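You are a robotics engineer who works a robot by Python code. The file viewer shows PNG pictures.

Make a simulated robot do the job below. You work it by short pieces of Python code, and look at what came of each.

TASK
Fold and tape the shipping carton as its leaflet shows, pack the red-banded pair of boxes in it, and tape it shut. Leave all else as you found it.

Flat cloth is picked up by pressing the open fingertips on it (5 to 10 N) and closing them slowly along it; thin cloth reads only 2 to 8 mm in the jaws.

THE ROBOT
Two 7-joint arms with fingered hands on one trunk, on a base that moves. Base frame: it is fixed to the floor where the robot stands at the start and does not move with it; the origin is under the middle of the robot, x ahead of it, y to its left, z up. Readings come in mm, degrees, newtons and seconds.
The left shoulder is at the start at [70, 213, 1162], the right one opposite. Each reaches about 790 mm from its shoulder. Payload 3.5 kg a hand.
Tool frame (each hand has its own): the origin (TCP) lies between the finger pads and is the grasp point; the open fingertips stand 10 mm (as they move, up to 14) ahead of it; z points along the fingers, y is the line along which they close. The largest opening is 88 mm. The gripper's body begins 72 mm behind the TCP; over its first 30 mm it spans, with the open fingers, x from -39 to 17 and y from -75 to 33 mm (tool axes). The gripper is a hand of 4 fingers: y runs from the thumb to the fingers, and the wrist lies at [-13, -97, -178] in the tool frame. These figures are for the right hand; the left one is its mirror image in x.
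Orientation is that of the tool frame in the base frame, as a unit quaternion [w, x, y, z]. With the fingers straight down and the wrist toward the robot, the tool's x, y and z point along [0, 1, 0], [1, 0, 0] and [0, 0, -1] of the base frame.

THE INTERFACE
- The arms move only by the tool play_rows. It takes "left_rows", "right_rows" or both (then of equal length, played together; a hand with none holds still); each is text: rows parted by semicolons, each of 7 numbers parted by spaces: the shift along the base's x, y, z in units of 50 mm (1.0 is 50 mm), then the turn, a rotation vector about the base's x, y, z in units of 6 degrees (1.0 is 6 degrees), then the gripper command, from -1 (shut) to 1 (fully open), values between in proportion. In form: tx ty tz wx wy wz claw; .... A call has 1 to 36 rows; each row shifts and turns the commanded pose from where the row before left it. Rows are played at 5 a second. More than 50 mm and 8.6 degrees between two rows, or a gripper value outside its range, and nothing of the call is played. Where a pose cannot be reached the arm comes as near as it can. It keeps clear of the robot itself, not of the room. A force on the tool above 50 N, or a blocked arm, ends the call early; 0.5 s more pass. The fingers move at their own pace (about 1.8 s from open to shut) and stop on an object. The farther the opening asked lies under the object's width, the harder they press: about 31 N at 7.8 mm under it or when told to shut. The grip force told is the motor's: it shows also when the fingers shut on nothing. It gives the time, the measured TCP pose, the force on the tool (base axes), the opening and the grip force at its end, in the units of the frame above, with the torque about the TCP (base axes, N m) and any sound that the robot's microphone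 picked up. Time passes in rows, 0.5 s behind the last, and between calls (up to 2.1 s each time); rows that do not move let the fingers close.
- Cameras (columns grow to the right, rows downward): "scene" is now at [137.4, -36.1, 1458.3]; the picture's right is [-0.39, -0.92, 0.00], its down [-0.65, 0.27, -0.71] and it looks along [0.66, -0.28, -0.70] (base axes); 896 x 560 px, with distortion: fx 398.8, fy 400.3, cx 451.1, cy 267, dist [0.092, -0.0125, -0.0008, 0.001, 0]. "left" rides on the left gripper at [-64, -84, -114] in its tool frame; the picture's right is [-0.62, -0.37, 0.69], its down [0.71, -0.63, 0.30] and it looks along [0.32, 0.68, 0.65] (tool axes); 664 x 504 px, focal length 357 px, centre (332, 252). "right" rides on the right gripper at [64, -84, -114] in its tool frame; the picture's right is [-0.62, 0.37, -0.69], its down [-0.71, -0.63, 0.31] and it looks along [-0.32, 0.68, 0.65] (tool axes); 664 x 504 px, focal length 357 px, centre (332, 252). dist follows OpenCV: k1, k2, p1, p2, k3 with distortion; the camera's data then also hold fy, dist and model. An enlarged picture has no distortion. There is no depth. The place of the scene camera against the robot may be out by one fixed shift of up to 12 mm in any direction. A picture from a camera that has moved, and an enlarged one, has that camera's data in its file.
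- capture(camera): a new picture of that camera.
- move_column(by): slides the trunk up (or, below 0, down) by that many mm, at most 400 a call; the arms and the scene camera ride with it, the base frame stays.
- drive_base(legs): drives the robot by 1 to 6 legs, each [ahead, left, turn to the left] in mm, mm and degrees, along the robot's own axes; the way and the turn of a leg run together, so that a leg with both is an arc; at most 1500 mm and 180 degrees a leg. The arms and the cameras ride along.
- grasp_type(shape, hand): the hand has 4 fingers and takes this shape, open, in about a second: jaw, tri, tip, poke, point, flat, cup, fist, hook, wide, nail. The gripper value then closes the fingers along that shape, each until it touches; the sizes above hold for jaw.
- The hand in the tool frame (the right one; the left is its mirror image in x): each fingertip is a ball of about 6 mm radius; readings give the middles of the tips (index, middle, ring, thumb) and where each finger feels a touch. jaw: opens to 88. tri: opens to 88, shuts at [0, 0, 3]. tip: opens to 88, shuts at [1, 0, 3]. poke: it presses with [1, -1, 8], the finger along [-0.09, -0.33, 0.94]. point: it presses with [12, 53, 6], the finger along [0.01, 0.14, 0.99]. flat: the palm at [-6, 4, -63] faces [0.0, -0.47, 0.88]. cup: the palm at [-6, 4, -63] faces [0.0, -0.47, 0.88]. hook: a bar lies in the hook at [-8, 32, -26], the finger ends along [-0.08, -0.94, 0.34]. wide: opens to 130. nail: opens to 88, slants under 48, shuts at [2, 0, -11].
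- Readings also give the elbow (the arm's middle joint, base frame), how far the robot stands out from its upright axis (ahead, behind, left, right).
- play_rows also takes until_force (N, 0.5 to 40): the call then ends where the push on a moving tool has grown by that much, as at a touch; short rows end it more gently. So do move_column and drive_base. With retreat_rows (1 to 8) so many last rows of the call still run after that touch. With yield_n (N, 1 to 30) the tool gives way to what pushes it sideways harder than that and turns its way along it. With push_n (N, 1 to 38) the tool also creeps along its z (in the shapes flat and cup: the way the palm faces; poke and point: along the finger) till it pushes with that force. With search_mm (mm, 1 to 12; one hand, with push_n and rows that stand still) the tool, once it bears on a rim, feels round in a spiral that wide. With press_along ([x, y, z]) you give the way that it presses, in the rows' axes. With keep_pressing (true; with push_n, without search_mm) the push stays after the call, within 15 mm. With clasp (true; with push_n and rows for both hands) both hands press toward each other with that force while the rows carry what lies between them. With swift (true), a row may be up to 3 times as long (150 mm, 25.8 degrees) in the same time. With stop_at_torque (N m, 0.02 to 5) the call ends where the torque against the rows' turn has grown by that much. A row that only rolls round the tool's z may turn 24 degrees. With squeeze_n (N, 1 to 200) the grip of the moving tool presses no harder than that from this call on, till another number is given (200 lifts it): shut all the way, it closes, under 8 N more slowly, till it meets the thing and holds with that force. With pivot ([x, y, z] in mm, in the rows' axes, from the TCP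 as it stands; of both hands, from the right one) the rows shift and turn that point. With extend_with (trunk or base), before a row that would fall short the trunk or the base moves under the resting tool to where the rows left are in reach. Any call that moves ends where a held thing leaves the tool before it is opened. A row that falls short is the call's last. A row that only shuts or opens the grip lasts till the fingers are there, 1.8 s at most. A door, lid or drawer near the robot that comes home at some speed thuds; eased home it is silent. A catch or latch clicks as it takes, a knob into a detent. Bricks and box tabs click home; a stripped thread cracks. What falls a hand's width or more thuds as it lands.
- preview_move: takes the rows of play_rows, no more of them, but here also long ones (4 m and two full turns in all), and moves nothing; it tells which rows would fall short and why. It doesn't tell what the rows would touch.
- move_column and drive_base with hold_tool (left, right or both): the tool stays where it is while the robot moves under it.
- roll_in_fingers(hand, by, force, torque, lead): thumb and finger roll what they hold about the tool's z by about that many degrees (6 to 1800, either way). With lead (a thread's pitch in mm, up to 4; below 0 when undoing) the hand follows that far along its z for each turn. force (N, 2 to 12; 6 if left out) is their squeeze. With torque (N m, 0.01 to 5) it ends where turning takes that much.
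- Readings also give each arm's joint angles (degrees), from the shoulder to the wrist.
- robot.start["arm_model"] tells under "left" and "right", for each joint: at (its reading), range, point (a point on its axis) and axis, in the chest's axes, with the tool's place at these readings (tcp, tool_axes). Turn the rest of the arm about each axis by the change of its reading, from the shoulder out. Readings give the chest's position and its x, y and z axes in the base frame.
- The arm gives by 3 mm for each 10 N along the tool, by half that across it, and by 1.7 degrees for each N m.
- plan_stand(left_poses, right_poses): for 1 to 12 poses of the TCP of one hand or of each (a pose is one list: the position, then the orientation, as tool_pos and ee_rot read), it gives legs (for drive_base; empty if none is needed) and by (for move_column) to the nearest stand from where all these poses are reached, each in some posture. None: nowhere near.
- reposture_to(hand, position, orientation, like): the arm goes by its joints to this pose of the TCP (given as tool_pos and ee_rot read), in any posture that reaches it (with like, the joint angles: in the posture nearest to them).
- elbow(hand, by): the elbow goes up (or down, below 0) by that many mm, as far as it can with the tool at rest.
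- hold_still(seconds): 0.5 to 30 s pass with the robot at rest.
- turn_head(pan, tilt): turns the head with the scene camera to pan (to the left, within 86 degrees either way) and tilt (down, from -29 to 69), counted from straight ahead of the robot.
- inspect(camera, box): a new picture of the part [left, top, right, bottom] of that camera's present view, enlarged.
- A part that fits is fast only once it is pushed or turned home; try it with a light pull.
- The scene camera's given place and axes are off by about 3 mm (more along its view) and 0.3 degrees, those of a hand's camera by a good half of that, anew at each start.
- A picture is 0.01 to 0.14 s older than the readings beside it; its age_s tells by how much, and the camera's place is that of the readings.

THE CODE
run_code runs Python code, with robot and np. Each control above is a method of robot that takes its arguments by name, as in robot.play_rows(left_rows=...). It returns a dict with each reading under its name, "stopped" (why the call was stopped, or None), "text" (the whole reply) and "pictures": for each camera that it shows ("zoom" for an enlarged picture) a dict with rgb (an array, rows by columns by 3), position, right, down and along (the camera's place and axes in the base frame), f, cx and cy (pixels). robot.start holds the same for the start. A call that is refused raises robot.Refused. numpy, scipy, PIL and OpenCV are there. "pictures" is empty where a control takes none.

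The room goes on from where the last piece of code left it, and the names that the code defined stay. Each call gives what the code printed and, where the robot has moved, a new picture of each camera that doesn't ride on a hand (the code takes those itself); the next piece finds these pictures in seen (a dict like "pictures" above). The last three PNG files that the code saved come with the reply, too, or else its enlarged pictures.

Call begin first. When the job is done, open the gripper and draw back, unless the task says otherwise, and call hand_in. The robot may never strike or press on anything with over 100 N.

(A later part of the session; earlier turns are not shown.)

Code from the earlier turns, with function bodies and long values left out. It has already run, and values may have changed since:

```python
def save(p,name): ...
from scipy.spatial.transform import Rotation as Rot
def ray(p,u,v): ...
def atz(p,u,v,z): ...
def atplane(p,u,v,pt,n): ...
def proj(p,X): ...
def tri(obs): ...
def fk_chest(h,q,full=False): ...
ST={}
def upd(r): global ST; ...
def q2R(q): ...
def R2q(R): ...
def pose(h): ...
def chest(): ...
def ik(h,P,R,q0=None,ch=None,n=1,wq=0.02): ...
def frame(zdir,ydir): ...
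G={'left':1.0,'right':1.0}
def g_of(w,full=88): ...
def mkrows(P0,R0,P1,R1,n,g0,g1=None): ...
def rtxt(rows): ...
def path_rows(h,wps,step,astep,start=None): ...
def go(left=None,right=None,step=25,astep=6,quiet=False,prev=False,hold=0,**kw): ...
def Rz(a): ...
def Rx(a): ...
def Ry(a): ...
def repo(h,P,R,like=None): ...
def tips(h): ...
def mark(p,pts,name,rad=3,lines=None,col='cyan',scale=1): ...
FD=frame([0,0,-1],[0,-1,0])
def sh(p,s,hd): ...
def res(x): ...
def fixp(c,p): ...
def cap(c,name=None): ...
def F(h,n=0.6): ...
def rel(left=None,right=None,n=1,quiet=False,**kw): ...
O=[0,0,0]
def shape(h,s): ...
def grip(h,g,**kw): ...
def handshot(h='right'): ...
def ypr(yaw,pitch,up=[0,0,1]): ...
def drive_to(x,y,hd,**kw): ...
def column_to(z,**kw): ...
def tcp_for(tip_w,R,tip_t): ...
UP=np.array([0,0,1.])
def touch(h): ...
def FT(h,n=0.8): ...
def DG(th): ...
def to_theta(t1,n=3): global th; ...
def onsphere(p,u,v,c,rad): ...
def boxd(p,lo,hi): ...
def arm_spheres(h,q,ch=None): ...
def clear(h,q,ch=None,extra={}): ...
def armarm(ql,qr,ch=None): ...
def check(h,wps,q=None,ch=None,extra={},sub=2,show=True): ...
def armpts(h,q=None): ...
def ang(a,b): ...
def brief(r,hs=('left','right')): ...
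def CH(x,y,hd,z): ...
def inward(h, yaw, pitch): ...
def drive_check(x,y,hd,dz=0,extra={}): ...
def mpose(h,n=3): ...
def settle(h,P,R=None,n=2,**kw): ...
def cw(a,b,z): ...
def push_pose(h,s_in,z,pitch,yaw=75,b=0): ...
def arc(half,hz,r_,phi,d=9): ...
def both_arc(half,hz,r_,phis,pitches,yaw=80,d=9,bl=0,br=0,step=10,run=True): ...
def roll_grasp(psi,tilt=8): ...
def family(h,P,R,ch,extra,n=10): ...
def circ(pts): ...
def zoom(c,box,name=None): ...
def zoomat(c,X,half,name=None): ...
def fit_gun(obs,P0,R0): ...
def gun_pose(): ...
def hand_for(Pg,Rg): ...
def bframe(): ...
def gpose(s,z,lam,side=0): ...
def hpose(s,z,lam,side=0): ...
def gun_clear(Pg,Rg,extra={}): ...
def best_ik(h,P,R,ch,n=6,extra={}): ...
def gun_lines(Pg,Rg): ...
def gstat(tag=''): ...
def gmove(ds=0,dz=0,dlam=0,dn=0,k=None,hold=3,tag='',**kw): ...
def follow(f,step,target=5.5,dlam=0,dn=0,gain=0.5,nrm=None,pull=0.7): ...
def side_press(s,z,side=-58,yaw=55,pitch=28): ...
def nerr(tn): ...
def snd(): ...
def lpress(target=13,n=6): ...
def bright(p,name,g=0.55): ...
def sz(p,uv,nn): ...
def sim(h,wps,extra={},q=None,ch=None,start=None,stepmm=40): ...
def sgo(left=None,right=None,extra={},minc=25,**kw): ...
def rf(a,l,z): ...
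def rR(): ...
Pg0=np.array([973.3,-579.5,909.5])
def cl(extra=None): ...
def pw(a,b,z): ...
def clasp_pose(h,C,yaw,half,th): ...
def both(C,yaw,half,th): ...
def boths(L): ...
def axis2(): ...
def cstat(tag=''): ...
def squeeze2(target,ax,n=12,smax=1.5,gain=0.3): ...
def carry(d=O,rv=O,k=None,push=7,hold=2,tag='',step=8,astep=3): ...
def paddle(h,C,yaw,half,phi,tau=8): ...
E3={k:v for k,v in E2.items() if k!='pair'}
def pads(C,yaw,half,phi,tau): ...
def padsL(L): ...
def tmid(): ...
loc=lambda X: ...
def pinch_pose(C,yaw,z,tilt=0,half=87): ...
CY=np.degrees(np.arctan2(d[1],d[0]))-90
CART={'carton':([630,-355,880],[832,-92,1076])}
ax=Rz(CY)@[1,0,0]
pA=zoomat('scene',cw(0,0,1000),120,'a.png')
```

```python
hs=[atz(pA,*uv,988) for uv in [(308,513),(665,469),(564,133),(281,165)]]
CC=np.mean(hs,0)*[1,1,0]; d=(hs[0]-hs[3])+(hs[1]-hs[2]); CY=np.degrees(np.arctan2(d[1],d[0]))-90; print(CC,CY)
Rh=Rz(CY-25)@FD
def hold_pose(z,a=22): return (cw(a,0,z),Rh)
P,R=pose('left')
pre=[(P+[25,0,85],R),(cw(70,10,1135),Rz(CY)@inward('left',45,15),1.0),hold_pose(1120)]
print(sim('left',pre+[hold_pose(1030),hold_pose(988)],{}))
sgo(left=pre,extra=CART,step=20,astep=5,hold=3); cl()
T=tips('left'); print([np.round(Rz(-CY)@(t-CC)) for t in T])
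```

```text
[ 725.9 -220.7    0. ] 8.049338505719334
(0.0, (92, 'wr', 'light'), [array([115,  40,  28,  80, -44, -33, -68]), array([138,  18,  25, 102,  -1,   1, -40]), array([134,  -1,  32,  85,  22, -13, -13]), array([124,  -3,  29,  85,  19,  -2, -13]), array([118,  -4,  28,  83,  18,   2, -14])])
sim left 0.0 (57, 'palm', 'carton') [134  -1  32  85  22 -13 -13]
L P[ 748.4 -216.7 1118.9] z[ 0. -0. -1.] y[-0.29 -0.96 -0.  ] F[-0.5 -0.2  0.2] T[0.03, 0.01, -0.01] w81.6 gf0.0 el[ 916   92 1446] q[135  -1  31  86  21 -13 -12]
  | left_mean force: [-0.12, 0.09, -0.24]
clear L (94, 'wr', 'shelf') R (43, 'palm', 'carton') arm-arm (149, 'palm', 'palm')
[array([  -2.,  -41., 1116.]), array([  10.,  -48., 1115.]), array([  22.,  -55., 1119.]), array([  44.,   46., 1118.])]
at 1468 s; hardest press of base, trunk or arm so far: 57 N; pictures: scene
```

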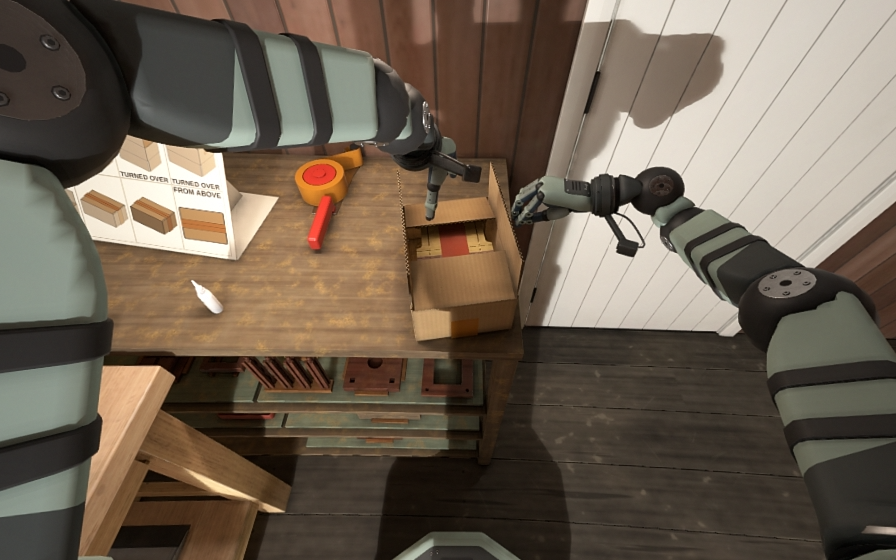

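```python
Rh=Rz(CY-10)@FD
print(sim('left',[hold_pose(1120,16),hold_pose(1030,16),hold_pose(988,16)],{}))
sgo(left=[hold_pose(1115,16),hold_pose(1025,16)],step=12,hold=2,quiet=True); cstat()
print([np.round(Rz(-CY)@(t-CC)) for t in tips('left')])
for i in range(14):
    r=rel(left=[([0,0,-5 if i<5 else -2.5],O,None,2),(O,O,None,2)],quiet=True); fl=np.array(r['left_mean force']); print(round(pose('left')[0][2],1),fl,[None if t is None else 1 for t in r.get('left_touch',[])])
    if fl[2]>9: break
cap('right','a.png'); cap('left','b.png')
```

```text
(0.0, (96, 'wr', 'shelf'), [array([135,  -7,  33,  83,  32, -14,   2]), array([124,  -9,  30,  83,  30,  -3,   3]), array([118, -10,  29,  81,  29,   1,   4])])
sim left 0.0 (98, 'wr', 'light') [123  -9  30  83  29  -3   4]
 mid [ 680.4 -223.6 1035.6] gap 127.7 L [-0.1  0.2 -0.3] R [-0.1 -0.1 -0.1] T [] []  
[array([   4.,  -49., 1020.]), array([  17.,  -53., 1020.]), array([  30.,  -56., 1024.]), array([  26.,   48., 1023.])]
1019.7 [ 0.1  0.1 -0.2] []
1015.2 [-0.1  0.2  0. ] [1, None, None, None]
1010.2 [ 0.2 -0.1  1. ] [None, 1, None, 1]
1005.7 [-0.1  0.8  1.9] [None, 1, None, 1]
1000.2 [-0.   0.5  1.9] [None, 1, None, 1]
997.6 [0.3 0.7 2.7] [None, 1, None, 1]
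995.8 [0.3 0.2 2.9] [None, 1, None, 1]
994.3 [0.5 0.  2.8] [None, 1, None, 1]
991.0 [0.7 0.4 2.7] [None, 1, None, 1]
989.6 [0.4 0.1 3.1] [None, 1, None, 1]
989.6 [0.  1.4 6.8] [None, 1, None, 1]
989.2 [0.3 1.6 9.9] [None, 1, None, 1]
at 1492 s; hardest press of base, trunk or arm so far: 57 N; pictures: scene, a.png, b.png
```

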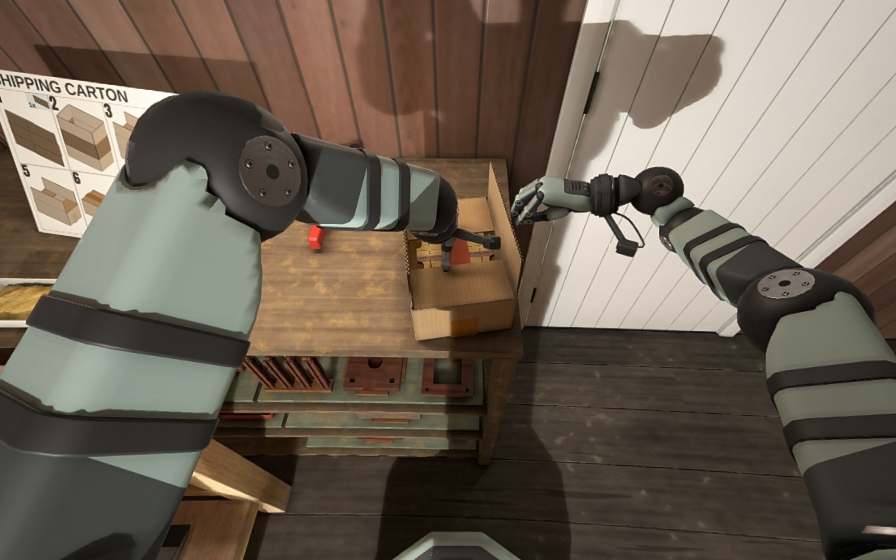

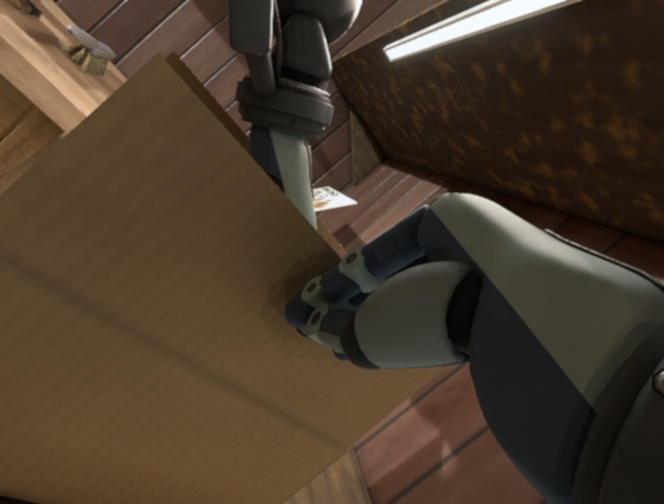

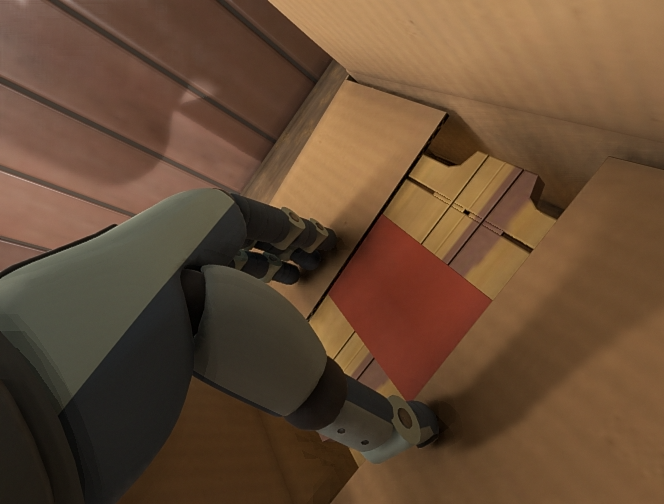

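```python
def one_arc(h,phis,lim=11,r_=58,b=0,pitch=40):
    for ph in phis:
        r=go(**{h:push_pose(h,*arc(86.5,988,r_,ph),pitch,75,b)},step=6,astep=3,quiet=True,hold=2); f_=np.array(r[h+'_mean force'])
        print(ph,'L',np.array(r['left_mean force']),'R',np.array(r['right_mean force']))
        if r['stopped'] or np.linalg.norm(f_)>lim: return False
    return True
one_arc('right',[-10,-2,6,14,22,30,38,46,53])
print(armarm(ST['left_joint angles'],ST['right_joint angles']))
cap('right','a.png'); cap('left','b.png')
```

```text
-10 L [-0.   2.3 10.1] R [-0.3  0.3 -0. ]
-2 L [ 0.7  2.5 10.1] R [-0.8  0.1 -0.5]
6 L [0.8 2.  9.7] R [-2.2 -0.4  0.1]
14 L [ 0.9  2.8 10.7] R [-4.4 -1.9  0.7]
22 L [1.2 1.6 9.5] R [-6.2  0.5  1.4]
30 L [ 2.5  2.7 10.9] R [-5.8 -2.5  2.1]
38 L [2.4 2.6 9.8] R [-5.8 -0.2  2.6]
46 L [ 1.9  3.1 10.4] R [-4.8 -0.5  4.5]
53 L [2.  2.2 9.5] R [-3.4 -0.1  5.9]
(47, 'cam', 'palm')
at 1509 s; hardest press of base, trunk or arm so far: 57 N; pictures: scene, a.png, b.png
```

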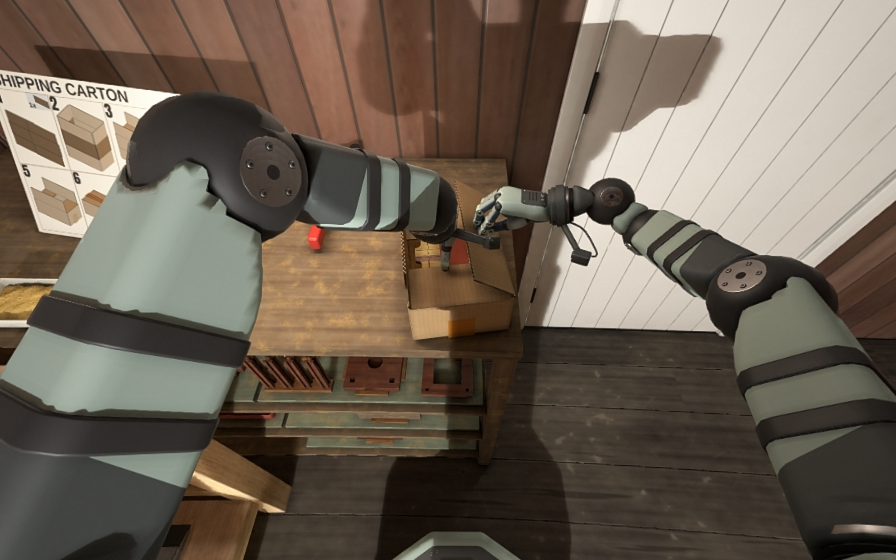

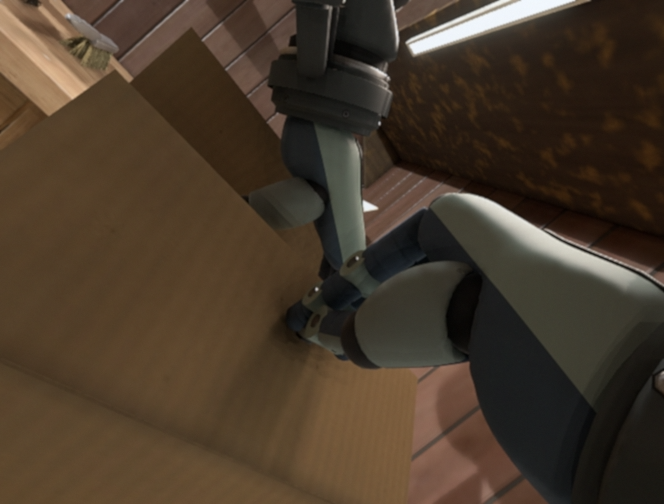

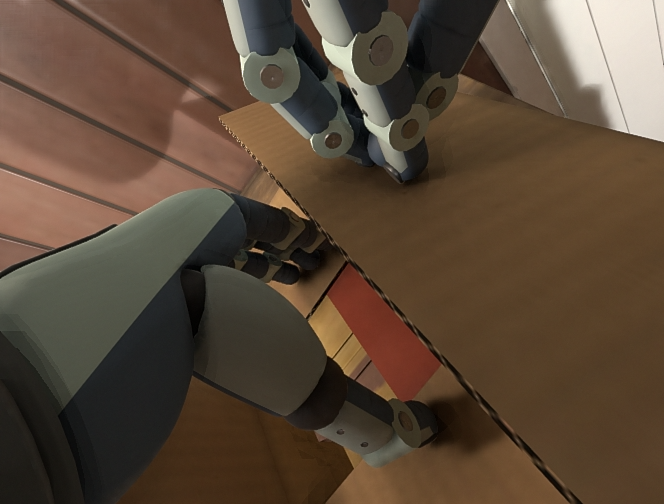

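```python
r=rel(left=[([3,0,12],O,None,4),([6,0,25],O,None,4),(O,O,None,2)],quiet=True); cstat()
r=rel(left=[([0,0,85],O,None,6),(O,O,None,1)],quiet=True); cstat(); cl({})
one_arc('right',[62,71,80,86],lim=13)
cap('left','b.png')
P,R=pose('left')
w=[(cw(80,10,1135),Rz(CY)@inward('left',45,15),-1.0),push_pose('left',165,1110,35,70)]
sgo(left=w,extra=CART,step=15,astep=4,hold=12,quiet=True); print(ST['left_fingertips'],ST['left_grasp_force']); cl({})
pA=zoomat('scene',cw(0,0,1000),120,'a.png')
```

```text
mid [ 715.8 -220.2 1025.2] gap 72.0 L [-0.1  0.3  0.1] R [-2.4  0.4  4. ] T [] []  
 mid [ 714.9 -220.5 1068.5] gap 103.5 L [ 0.1  0.2 -0.1] R [-1.4 -0.6  3.3] T [] []  
clear L (107, 'wr', 'light') R (168, 'cam', 'bench') arm-arm (99, 'palm', 'palm')
62 L [-0.4  0.   0. ] R [-3.4 -1.6  4. ]
71 L [-0.4 -0.1 -0.1] R [-2.3 -0.8  4.5]
80 L [ 0.2 -0.2  0.2] R [-2.3 -0.8  4.7]
86 L [-0.2  0.1 -0.1] R [-0.1 -2.6  5.4]
sim left 0.0 (89, 'palm', 'carton') [122  43  19  89 -38 -25 -72]
[[-5.0, 0.2, 2.5], [8.6, 1.9, 3.0], [24.0, 2.9, -0.7], [1.5, -2.4, 0.8]] 12.0
clear L (134, 'wr', 'leaflet') R (135, 'cam', 'bench') arm-arm (250, 'palm', 'palm')
at 1528 s; hardest press of base, trunk or arm so far: 57 N; pictures: scene, b.png, a.png
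```

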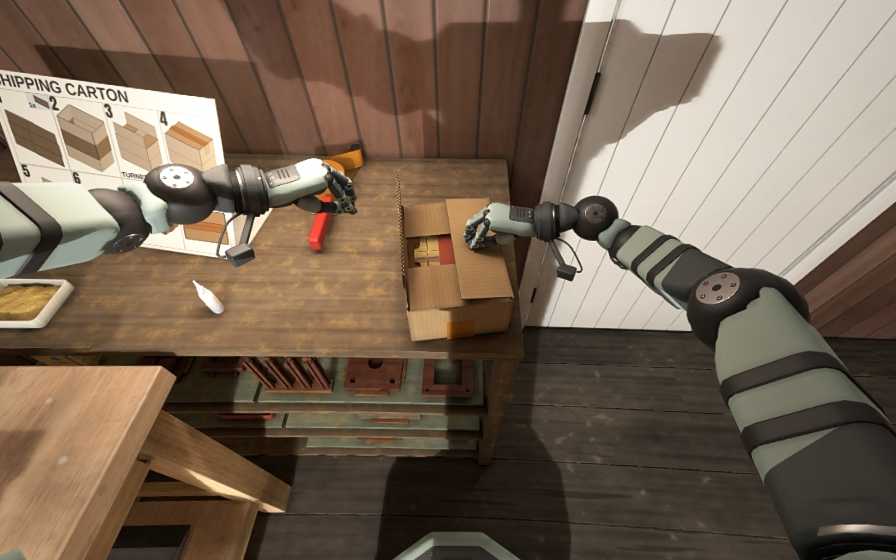

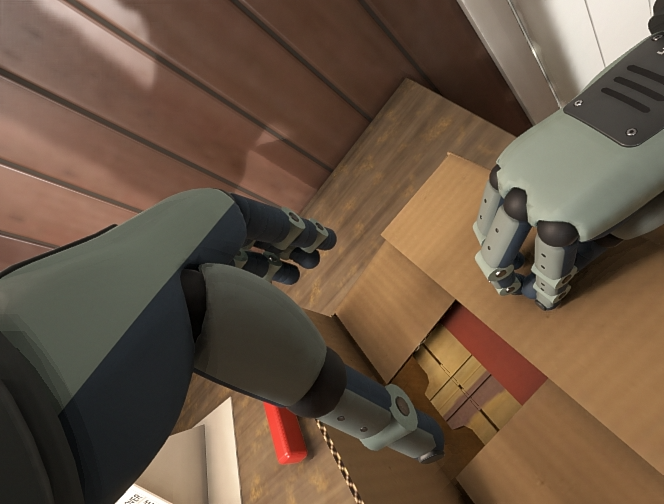

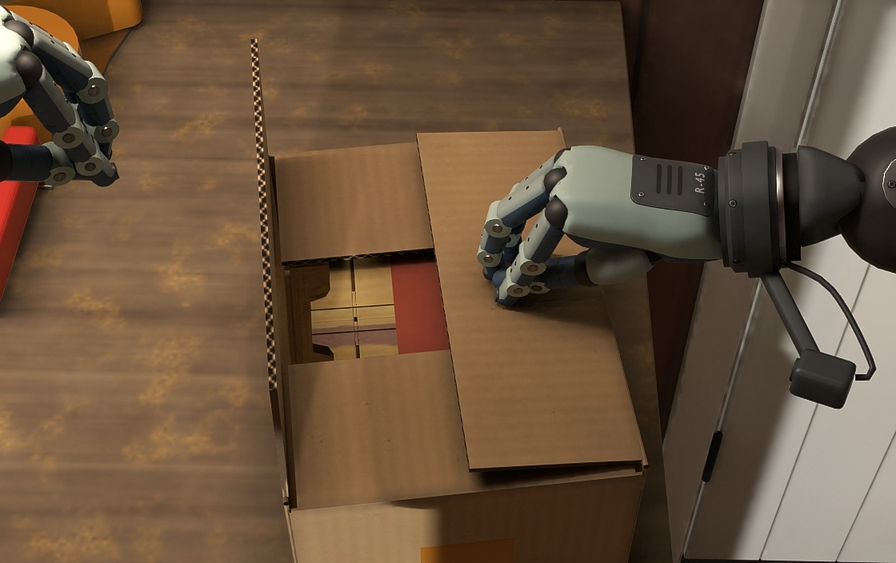

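```python
hs=[atz(pA,*uv,988) for uv in [(286,503),(647,465),(562,130),(271,157)]]
CC=np.mean(hs,0)*[1,1,0]; d=(hs[0]-hs[3])+(hs[1]-hs[2]); CY=np.degrees(np.arctan2(d[1],d[0]))-90; print(CC,CY)
def zpress(h,target,n=8,smax=2.5):
    for i in range(n):
        f_=np.array(ST.get(h+'_mean force',ST[h+'_contact_force']))
        if abs(f_[2]-target)<1.3: break
        rel(**{h:[([0,0,float(np.clip((f_[2]-target)*0.45,-smax,smax))],O,None,1),(O,O,None,3)]},quiet=True)
    print(h,pose(h)[0],np.array(ST[h+'_mean force']))
zpress('right',12); print([np.round(Rz(-CY)@(t-CC)) for t in tips('right')])
sgo(left=[push_pose('left',135,1070,40,75),push_pose('left',118,1047,40,75)],step=12,astep=4,hold=2,quiet=True)
one_arc('left',[-8,0,8,16,24,33,42,51,60,69,78,85],lim=12)
print(armarm(ST['left_joint angles'],ST['right_joint angles']))
pA=zoomat('scene',cw(0,0,1000),120,'a.png')
```

```text
[ 731.2 -220.6    0. ] 6.542958418593102
right [ 696.2 -216.7  995. ] [-1.5  1.1 12.2]
[array([-33.,  12., 992.]), array([-30.,  -4., 994.]), array([-41., -14., 994.]), array([-33.,   4., 997.])]
sim left 0.0 (113, 'wr', 'leaflet') [101  37  29  74 -49 -28 -72]
-8 L [ 0.1 -0.1 -0.3] R [-1.3  1.6 12. ]
0 L [ 1.7  0.3 -0.6] R [-1.9  2.1 12.6]
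8 L [ 3.9  0.5 -0.5] R [-3.   1.8 12.4]
16 L [5.2 1.1 1.1] R [-3.3  1.  12.4]
24 L [7.  1.5 0.7] R [-3.3  1.1 12.1]
33 L [7.7 0.4 1.5] R [-3.   1.2 12.8]
42 L [6.7 1.  1.8] R [-2.6  1.  11.6]
51 L [5.6 0.3 3.5] R [-2.2  0.7 12.6]
60 L [4.5 0.8 3.4] R [-2.1  0.2 12.1]
69 L [ 4.1 -0.6  4. ] R [-1.9  0.5 12.6]
78 L [3.8 0.8 4.3] R [-1.2 -0.  12.3]
85 L [ 1.2 -0.5  4.2] R [-0.8  0.1 12.1]
(106, 'palm', 'palm')
at 1550 s; hardest press of base, trunk or arm so far: 57 N; pictures: scene, a.png
```

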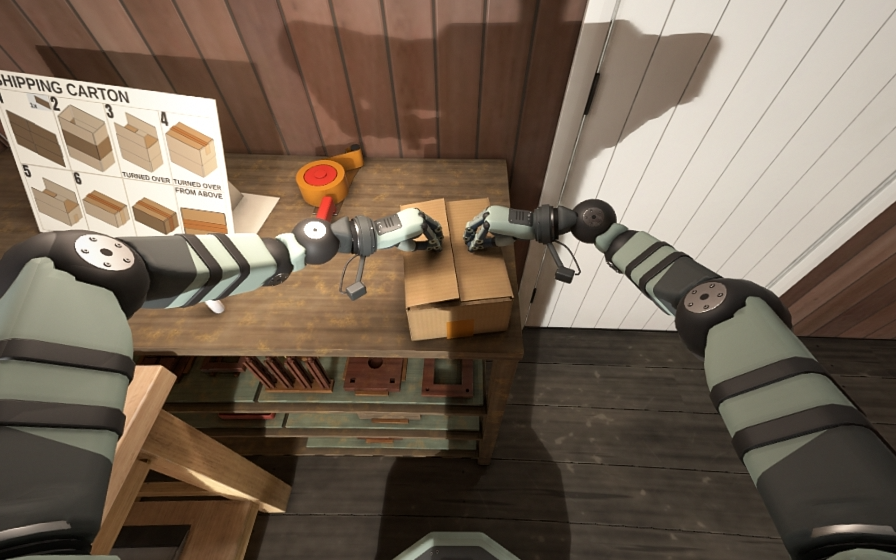

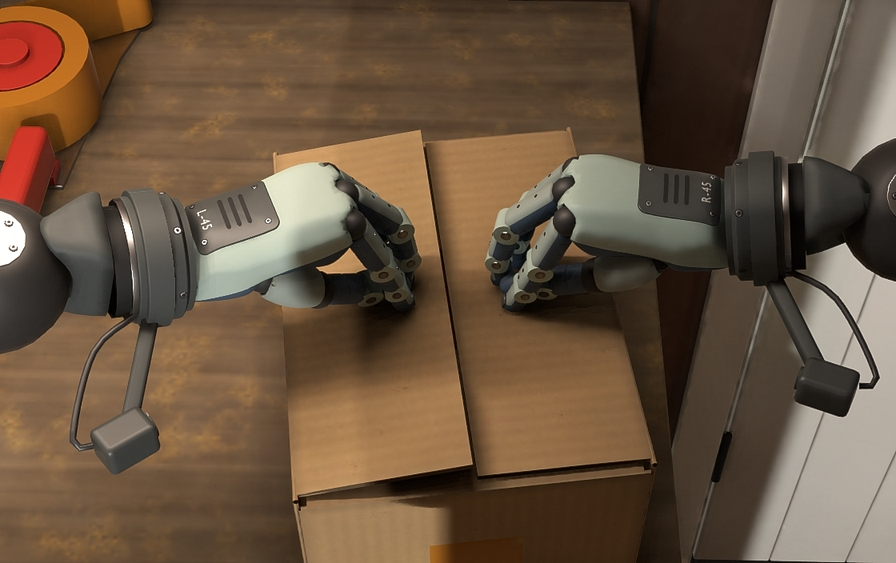

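```python
zpress('left',12,n=10); zpress('right',12)
upd(robot.hold_still(seconds=30)); cstat(); print(tips('left')[:,2],tips('right')[:,2])
pA=zoomat('scene',cw(0,0,990),100,'a.png')
```

```text
left [ 757.5 -209.4  996.9] [ 0.3  1.6 11.9]
right [ 696.5 -216.6  995. ] [-0.3 -2.  11. ]
 mid [ 727. -213.  996.] gap 61.4 L [ 0.3  1.6 11.5] R [-0.5 -2.  10.6] T [None, 1, None, None] [None, None, 1, None]  
[994.1 995.6 995.2 995.9] [992.1 994.5 993.8 996.7]
at 1586 s; hardest press of base, trunk or arm so far: 57 N; pictures: scene, a.png
```

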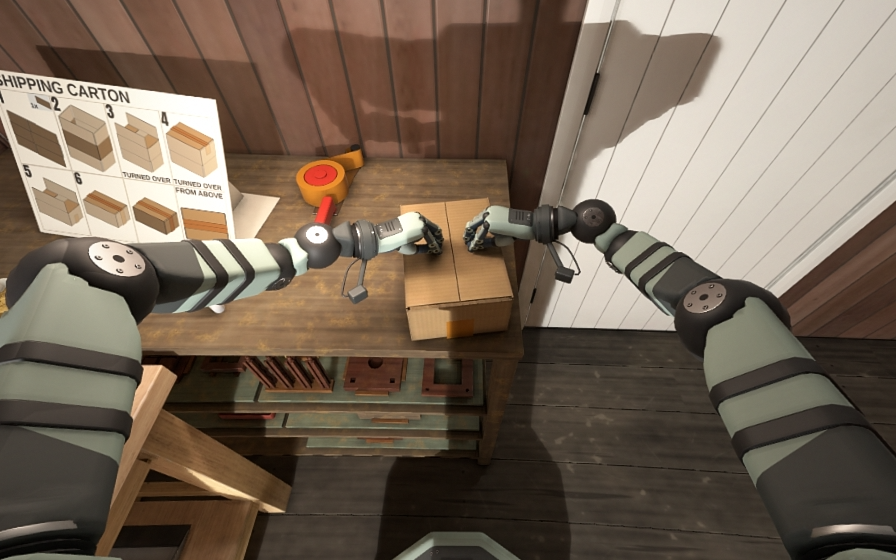

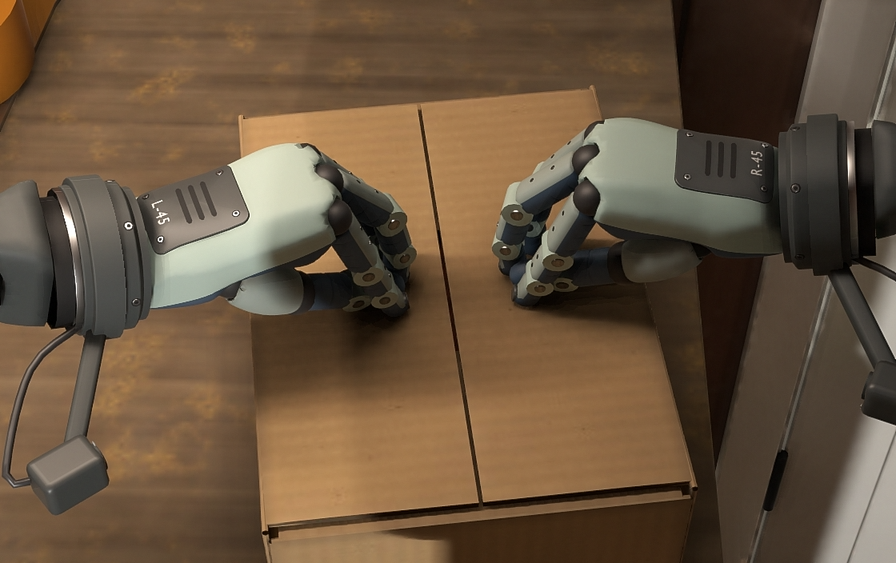

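```python
sm=[atz(pA,*uv,988.5) for uv in [(481,503),(419,104)]]; hs=[atz(pA,*uv,988.5) for uv in [(264,532),(695,487),(593,87),(240,117)]]; print(np.round(sm,1),np.round(hs,1))
BC1=(sm[0]+sm[1])/2*[1,1,0]; d=sm[0]-sm[1]; BY1=np.degrees(np.arctan2(d[1],d[0])); print(BC1,BY1,np.linalg.norm(d),np.mean(hs,0))
rel(left=[([0,0,8],O,None,4),([15,0,30],O,None,5),([40,0,40],O,None,4),(O,O,None,1)],right=[([0,0,8],O,None,4),([-15,0,30],O,None,5),([-40,0,40],O,None,4),(O,O,None,1)],quiet=True); cstat()
upd(robot.hold_still(seconds=3))
pA=zoomat('scene',cw(0,0,990),100,'a.png'); pL=cap('left','b.png')
```

```text
[[ 718.2 -104.9  988.5]
 [ 746.4 -338.3  988.5]] [[ 804.8  -90.9  988.5]
 [ 631.1 -113.   988.5]
 [ 660.1 -350.9  988.5]
 [ 833.8 -328.7  988.5]]
[ 732.3 -221.6    0. ] 96.89276268802008 235.0705116306561 [ 732.5 -220.9  988.5]
 mid [ 727.5 -212.6 1067.6] gap 172.7 L [0.2 0.2 0. ] R [ 0.1 -0.6  0. ] T [] []
at 1594 s; hardest press of base, trunk or arm so far: 57 N; pictures: scene, a.png, b.png
```

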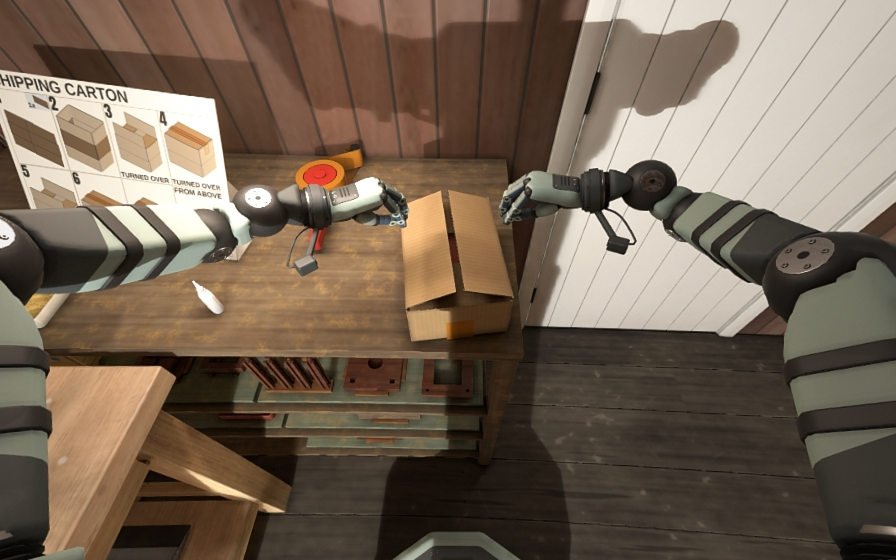

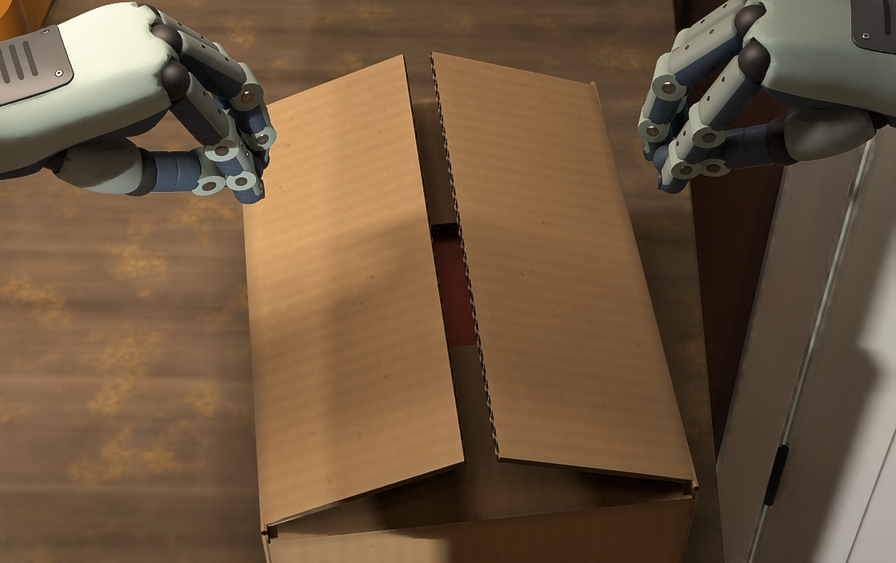

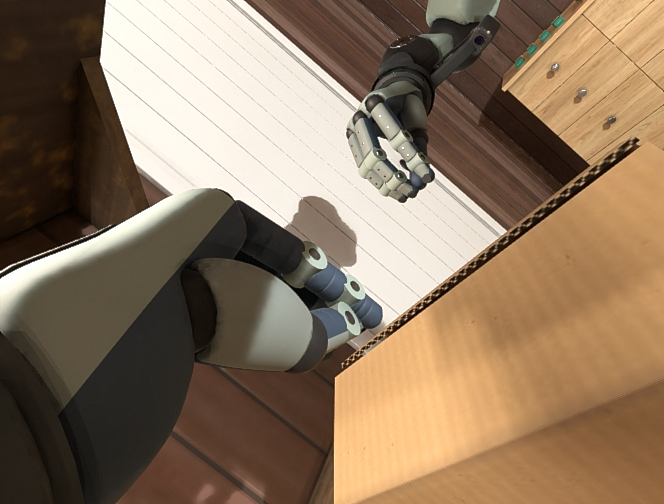

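```python
BC=BC1.copy(); BY=BY1; BT=988.5; m,n=bframe()
CART={'carton':([628,-355,880],[836,-88,992]),'ridge':([680,-355,880],[785,-88,1022])}
RG=roll_grasp(-42,-2.5)
wl=[(pose('left')[0]+[60,20,50],pose('left')[1]),(rf(480,290,1170),rR()@inward('left',25,25))]
hd=ST['robot x, y, heading'][2]
wr=[(pose('right')[0]+[-40,10,50],pose('right')[1]),(rf(580,-189,1120),Rz(hd+60.5)@RG)]
sgo(left=wl,right=wr,extra=CART,step=25,astep=5,hold=1,quiet=True); cl()
shape('right','wide'); upd(robot.hold_still(seconds=1.5)); print(ST['right_fingertips'])
dc=drive_check(920,440,-60.5,extra=CART); print(dc); assert dc[0]>25
drive_to(920,440,-60.5); upd(robot.turn_head(pan=-10,tilt=42)); cl(); print(pose('right')[0])
```

```text
sim left 0.0 (116, 'wr', 'leaflet') [168  28 -30 126 -38   3 -57]
sim right 0.0 (143, 'wr', 'shelf') [145   6  -1 100 -11  -8 -20]
clear L (186, 'palm', 'shelf') R (145, 'wr', 'shelf') arm-arm (310, 'upper', 'upper')
[[4.9, 69.6, -11.9], [-9.4, 71.1, -12.1], [-22.5, 70.8, -13.7], [0.0, -71.1, -12.8]]
(67, 'tip', 'leaflet', 'right')
base [920.2, 442.4, -61.0] None chest [923.2, 441.2, 1256.1]
clear L (338, 'upper', 'wb') R (116, 'fore', 'shelf') arm-arm (310, 'upper', 'upper')
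[1044.6 -158.3 1118. ]
at 1609 s; hardest press of base, trunk or arm so far: 57 N; pictures: scene
```

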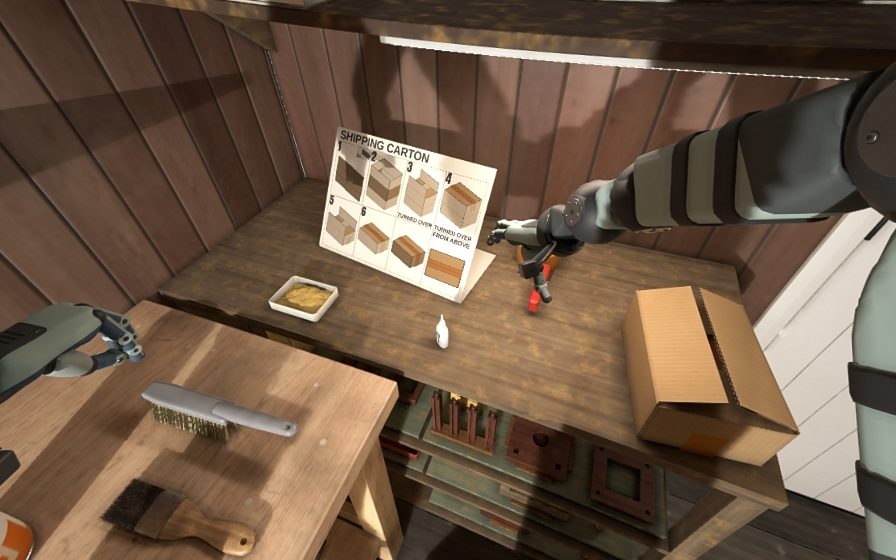

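```python
print(ST['right_joint angles'],ST['right_elbow'],ST['left_joint angles'])
sgo(right=(np.array([1036,-230,1030]),RG),extra=CART,step=20,hold=1,quiet=True)
column_to(1200,hold_tool='right')
sgo(right=(np.array([1036,-274,985]),RG),extra=CART,step=20,hold=2); cl()
print(drive_check(920,243,-61,extra=CART))
```

```text
[145.4, 5.0, -2.0, 101.1, -12.3, -7.0, -18.8] [841.1, 99.9, 1479.9] [169.9, 29.5, -29.5, 127.1, -34.8, 2.7, -58.2]
sim right 0.0 (80, 'palm', 'leaflet') [124  10  -3  80 -16  -8 -23]
chest [923.0, 440.1, 1200.7] None
sim right 0.0 (74, 'palm', 'leaflet') [118  12  -2  65 -16 -17 -22]
R P[1035.7 -272.1  984.5] z[ 0.03 -0.03 -1.  ] y[ 0.74 -0.67  0.04] F[-0.3  0.  -0.3] T[-0.01, 0.02, 0.0] w129.8 gf0.1 el[ 844   15 1316] q[119  12  -2  66 -16 -17 -22]
  | right_mean force: [0.23, -0.13, 0.12]
clear L (282, 'upper', 'wb') R (73, 'palm', 'leaflet') arm-arm (310, 'upper', 'upper')
(32, 'upper', 'light', 'right')
at 1614 s; hardest press of base, trunk or arm so far: 57 N; pictures: scene
```

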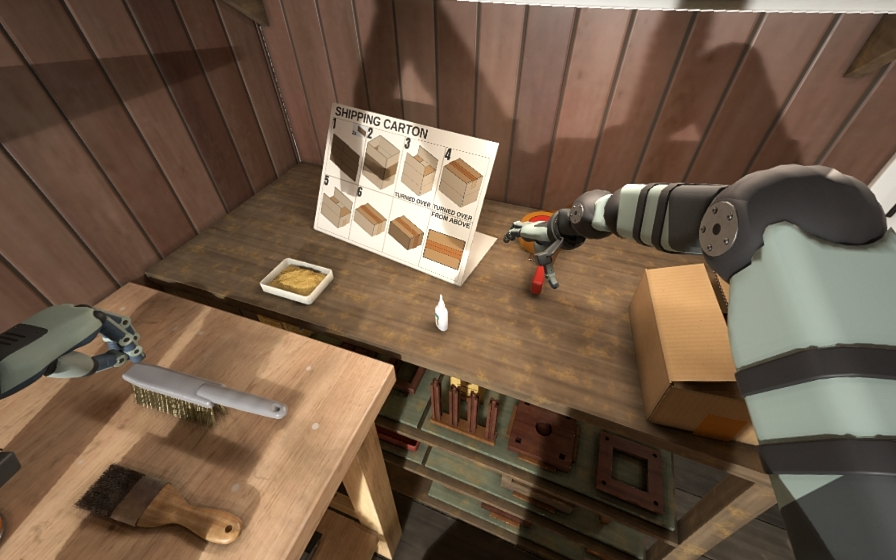

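```python
def swing(h,dirn,n=14,step=6,extra={}):
    P,R=pose(h); q=np.array(ST[h+'_joint angles']); out=[]
    for i in range(n):
        J=np.zeros((6,7)); p0,T0=fk_chest(h,q)
        for j in range(7):
            dq=np.zeros(7); dq[j]=0.1; p,T=fk_chest(h,q+dq); J[:,j]=np.r_[p-p0,Rot.from_matrix(T@T0.T).as_rotvec()*200]/0.1
        v=np.linalg.svd(J)[2][-1]; v=v*np.sign(v[2])*dirn
        e,q,pts=ik(h,P,R,q0=q+v*step*1.6)[0]; out.append((round(e,1),np.round(q).astype(int),np.round(pts[3]).astype(int),clear(h,q,None,extra)))
    return out
for h in ('right','left'):
  for dirn in (1,-1):
    print(h,dirn)
    for o in swing(h,dirn,n=10 if dirn>0 else 4,step=8,extra=CART): print('  ',*o)
```

```text
right 1
   0.0 [118  16   5  66  -9 -18 -28] [ 832   10 1312] (74, 'palm', 'leaflet')
   0.0 [118  19  13  67  -2 -18 -35] [ 818    6 1308] (74, 'palm', 'leaflet')
   0.0 [117  23  20  66   5 -18 -41] [ 806    2 1302] (74, 'palm', 'leaflet')
   0.0 [115  26  28  66  12 -18 -48] [ 795   -2 1294] (74, 'palm', 'leaflet')
   0.0 [113  29  36  65  19 -16 -54] [ 785   -6 1284] (74, 'palm', 'leaflet')
   0.0 [110  31  44  64  26 -15 -60] [ 777   -9 1273] (74, 'palm', 'leaflet')
   0.0 [107  33  53  63  32 -13 -66] [ 772  -12 1261] (74, 'palm', 'leaflet')
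   0.0 [104  34  62  62  37 -10 -71] [ 767  -14 1249] (74, 'palm', 'leaflet')
   0.0 [100  35  71  60  42  -7 -77] [ 765  -16 1236] (74, 'palm', 'leaflet')
   0.0 [ 96  36  80  59  47  -4 -82] [ 764  -17 1223] (74, 'palm', 'leaflet')
right -1
   0.0 [118   9  -9  65 -24 -15 -15] [ 861   18 1311] (74, 'palm', 'leaflet')
   0.0 [117   5 -17  64 -30 -13  -9] [ 875   22 1308] (74, 'palm', 'leaflet')
   0.0 [115   2 -24  62 -37 -10  -2] [ 888   25 1302] (74, 'palm', 'leaflet')
   0.0 [113  -1 -32  60 -43  -7   4] [ 901   29 1294] (74, 'palm', 'leaflet')
left 1
   0.0 [168  28 -30 127 -38   3 -58] [1311  492 1445] (282, 'upper', 'wb')
   0.0 [168  28 -30 127 -38   3 -58] [1311  492 1445] (282, 'upper', 'wb')
   0.0 [168  28 -30 127 -38   3 -58] [1311  492 1445] (282, 'upper', 'wb')
   0.0 [168  28 -30 127 -38   3 -58] [1311  492 1445] (282, 'upper', 'wb')
   0.0 [168  28 -30 127 -38   3 -58] [1311  492 1445] (282, 'upper', 'wb')
   0.0 [168  28 -30 127 -38   3 -58] [1311  492 1445] (282, 'upper', 'wb')
   0.0 [168  28 -30 127 -38   3 -58] [1311  492 1445] (282, 'upper', 'wb')
   0.0 [168  28 -30 127 -38   3 -58] [1311  492 1445] (282, 'upper', 'wb')
   0.0 [168  28 -30 127 -38   3 -58] [1311  492 1445] (282, 'upper', 'wb')
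   0.0 [168  28 -30 127 -38   3 -58] [1311  492 1445] (282, 'upper', 'wb')
left -1
   0.0 [165  23 -33 127 -44   4 -56] [1302  471 1450] (282, 'upper', 'wb')
   0.0 [161  17 -38 126 -53   6 -54] [1290  438 1453] (282, 'upper', 'wb')
   0.0 [156  12 -43 126 -62   7 -53] [1279  406 1451] (282, 'upper', 'wb')
   0.0 [151   7 -48 125 -71   9 -51] [1269  374 1444] (282, 'upper', 'wb')
at 1614 s; hardest press of base, trunk or arm so far: 57 N; pictures: none, as the robot has not moved
```

```python
sgo(right=(np.array([1000,-190,1050]),RG),extra=CART,step=20,hold=2,quiet=True)
def jpath(h,q1,extra={}):
    q0=np.array(ST[h+'_joint angles']); c,C=chest(); P0=pose(h)[0]; worst=(1e9,); dev=0
    for t in np.linspace(0,1,12):
        q=q0+(np.array(q1)-q0)*t; worst=min(worst,clear(h,q,None,extra)); P=C@fk_chest(h,q)[0]+c; dev=max(dev,np.linalg.norm(P-P0))
    return worst,round(dev)
qr=ik('right',*pose('right'),q0=[118,38,55,85,40,-5,-60])[0]; print(qr[0],np.round(qr[1]),jpath('right',qr[1],CART))
Pl,Rl=rf(520,290,1150),rR()@inward('left',25,25)
ql=ik('left',Pl,Rl,q0=[135,80,70,115,50,-3,-70])[0]; print(ql[0],np.round(ql[1]),jpath('left',ql[1],CART))
```

```text
sim right 0.0 (88, 'palm', 'leaflet') [142  11  -7  97 -16  -9 -25]
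2.801798378185156e-05 [123.  47.  55.  94.  43.  -3. -59.] ((105, 'palm', 'leaflet'), 47)
1.7867942369818624e-05 [132.  80.  68. 117.  44.   0. -74.] ((254, 'palm', 'wb'), 113)
at 1616 s; hardest press of base, trunk or arm so far: 57 N; pictures: scene
```

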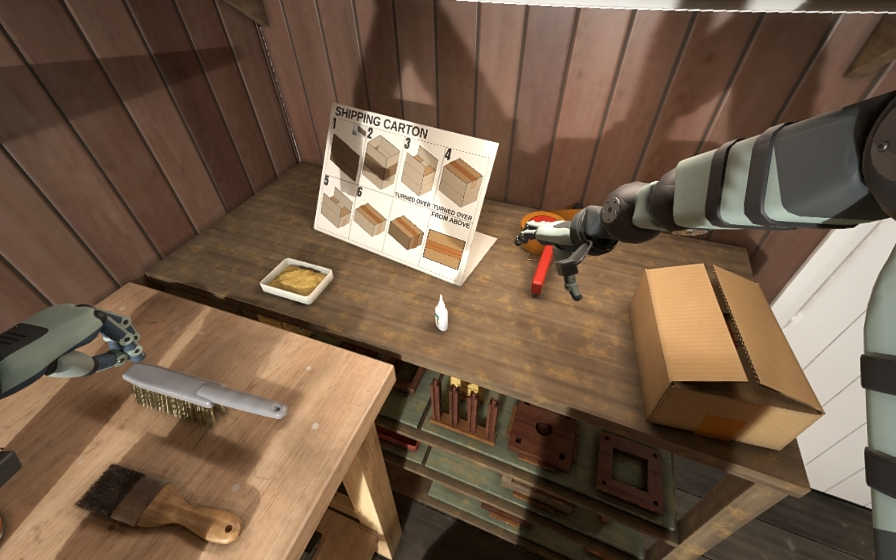

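```python
repo('right',*pose('right'),like=qr[1]); repo('left',Pl,Rl,like=ql[1]); cl()
print(ST['chest position'],ST['right_fingertips'],G)
sgo(right=(np.array([1036,-274,985]),RG),extra=CART,step=20,hold=2); cl()
dc=drive_check(920,243,-61,extra=CART); print(dc)
```

```text
R P[1002.5 -191.  1048.2] z[ 0.03 -0.02 -1.  ] y[ 0.74 -0.67  0.04] F[ 0.2 -0.3  0.2] T[0.02, 0.02, 0.0] w129.8 gf0.0 el[ 688   15 1317] q[126  46  51  95  41  -4 -57]
L P[1425.8  129.4 1150.2] z[ 0.03 -0.42 -0.91] y[ 0.07 -0.9   0.42] F[-0.1  0.3  0.3] T[-0.01, 0.01, 0.0] w0.0 gf12.2 el[1421  574 1243] q[135  81  66 117  44   0 -73]
clear L (282, 'upper', 'wb') R (121, 'fore', 'shelf') arm-arm (310, 'upper', 'upper')
[922.9, 441.4, 1199.9] [[4.9, 69.6, -11.9], [-9.4, 71.1, -12.1], [-22.5, 70.8, -13.7], [0.0, -71.1, -12.8]] {'left': -1.0, 'right': 1.0}
sim right 0.0 (74, 'palm', 'leaflet') [108  32  50  63  30 -14 -64]
R P[1036.  -272.7  984.9] z[ 0.03 -0.03 -1.  ] y[ 0.74 -0.67  0.04] F[0.  0.4 0. ] T[-0.02, -0.01, -0.01] w129.8 gf0.0 el[ 766  -10 1266] q[109  33  49  65  30 -13 -63]
  | right_mean force: [-0.01, 0.47, 0.21]
clear L (281, 'upper', 'wb') R (74, 'palm', 'leaflet') arm-arm (310, 'upper', 'upper')
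(41, 'tip', 'leaflet', 'right')
at 1623 s; hardest press of base, trunk or arm so far: 57 N; pictures: scene
```

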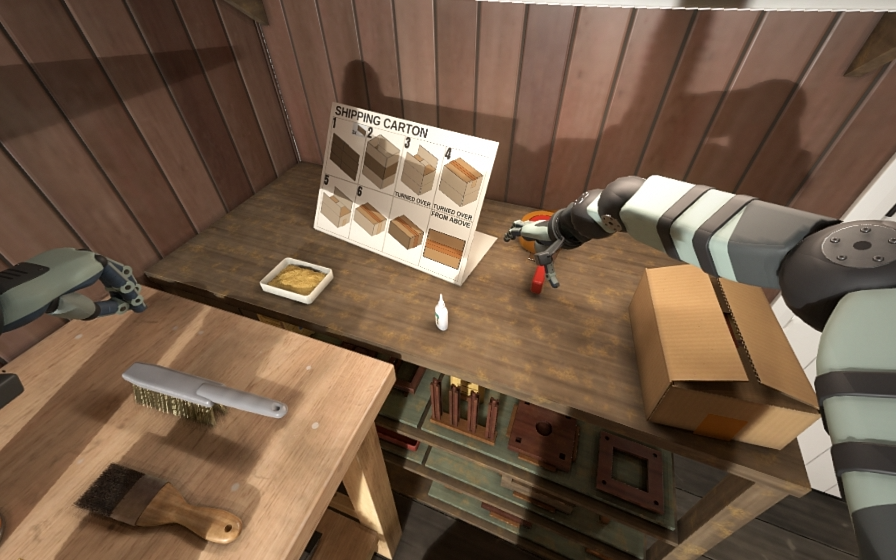

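```python
drive_to(920,340,-61); drive_to(920,243,-61); cl(); print(pose('right')[0])
pA=zoomat('scene',np.array([1020,-450,920]),70,'a.png'); pR=zoom('right',[40,230,430,504],'b.png')
```

```text
base [920.2, 344.0, -60.7] None chest [923.8, 338.6, 1199.0]
base [919.8, 242.4, -60.7] None chest [925.0, 237.0, 1198.9]
clear L (213, 'palm', 'leaflet') R (70, 'upper', 'light') arm-arm (310, 'upper', 'upper')
[1038.4 -475.5  985.9]
at 1627 s; hardest press of base, trunk or arm so far: 57 N; pictures: scene, a.png, b.png
```

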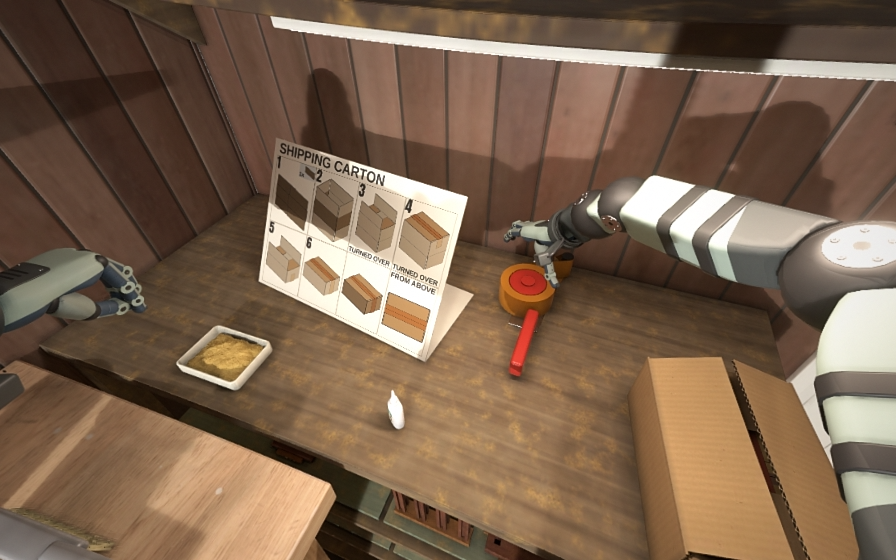

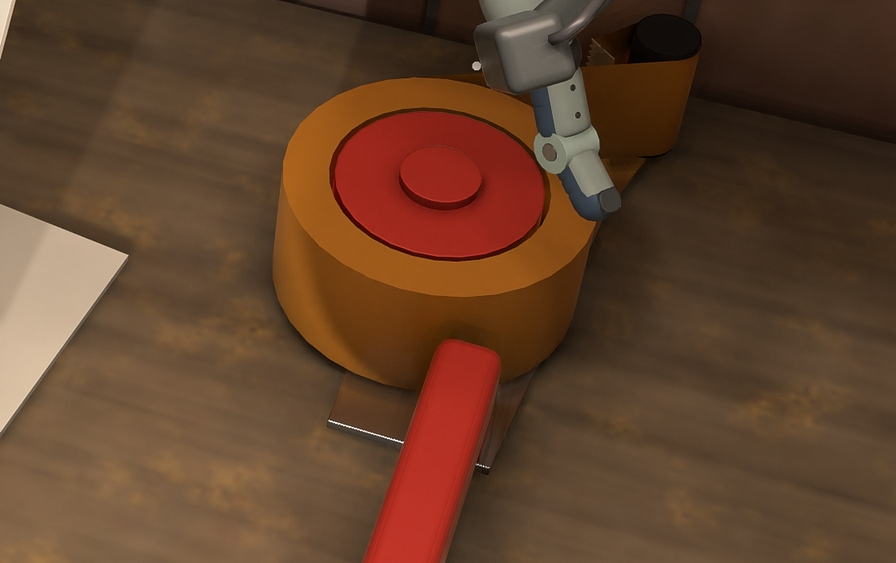

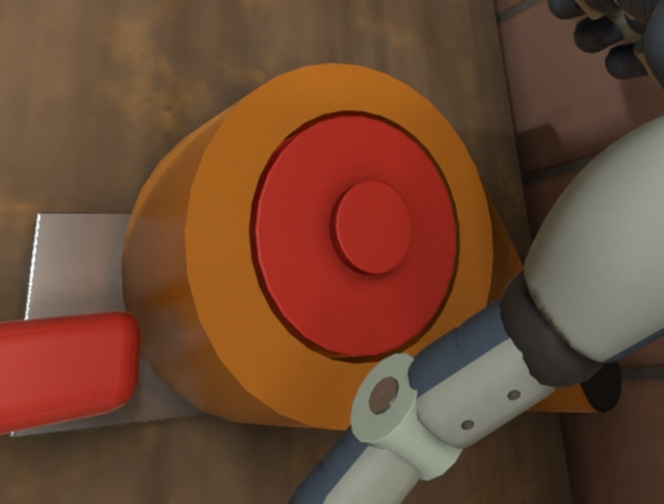

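```python
obs=[('hub',pA,441,174),('hub',pR,374,227),('roller',pA,665,37),('roller',pR,601,386),('pl1',pA,329,422),('pl1',pR,38,214),('pl2',pA,489,467),('pl2',pR,12,434)]
Pg1,Rg1=fit_gun(obs,Pg0,np.eye(3)); hub=Pg1+Rg1@np.array([67,104.5,24]); print(Pg1,hub,tri([(pA,441,174),(pR,374,227)]))
Pt=np.array([hub[0]+1,hub[1]+5,0])
sgo(right=(Pt+[0,0,950],RG),extra=CART,step=12,hold=2,quiet=True); settle('right',Pt+[0,0,936],RG); cl(); print(pose('right')[0],tips('right'))
for i in range(12):
    r=rel(right=[([0,0,-2],O,None,1),(O,O,None,3)],quiet=True); print(pose('right')[0],np.array(r['right_mean force']),r.get('right_touch'))
    if np.linalg.norm(r['right_mean force'])>1.5 or pose('right')[0][2]<915: break
zoomat('scene',np.array([1040,-470,930]),45,'a.png'); cap('right','b.png')
```

```text
fit rms 1.17 dP [-2.3 -4.6  1.1] dR [-0.3 -1.3  1. ]
[ 971.  -584.1  910.6] [1035.7 -478.4  935.4] (array([1035.2, -475. ,  944.9]), [1.9, 1.9])
sim right 0.0 (73, 'palm', 'leaflet') [105  33  49  64  26 -11 -64]
clear L (212, 'palm', 'leaflet') R (73, 'palm', 'leaflet') arm-arm (310, 'upper', 'upper')
[1037.5 -475.3  936.5] [[1092.2 -517.7  951.3]
 [1083.8 -529.4  951.5]
 [1074.8 -538.9  953.1]
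 [ 984.2 -427.6  946.4]]
[1036.3 -476.2  937.1] [-0.1  0.1 -0.4] None
[1036.5 -475.3  933.9] [-0.1 -0.1 -0.1] None
[1038.6 -474.7  931.8] [-0.1  0.2 -0. ] None
[1037.1 -475.5  930.1] [ 0.1 -0.4 -0. ] None
[1037.7 -474.8  927.6] [-0.1  0.   0. ] None
[1037.2 -475.   926. ] [-0.  -0.1  0.1] None
[1036.7 -475.   922. ] [-0.1 -0.3  0.1] None
[1036.7 -474.6  921. ] [-0.2 -0.1 -0.4] None
[1038.2 -474.7  918.7] [ 0.  -0.1  0.1] None
[1036.2 -474.2  917.6] [ 0.   0.  -0.2] None
[1037.2 -475.   915. ] [-0.1  0.2  0.2] None
[1035.6 -474.5  913.7] [-0.1  0.1  0.9] [None, None, None, [-0.9, -45.8, -23.1]]
at 1641 s; hardest press of base, trunk or arm so far: 57 N; pictures: scene, a.png, b.png
```

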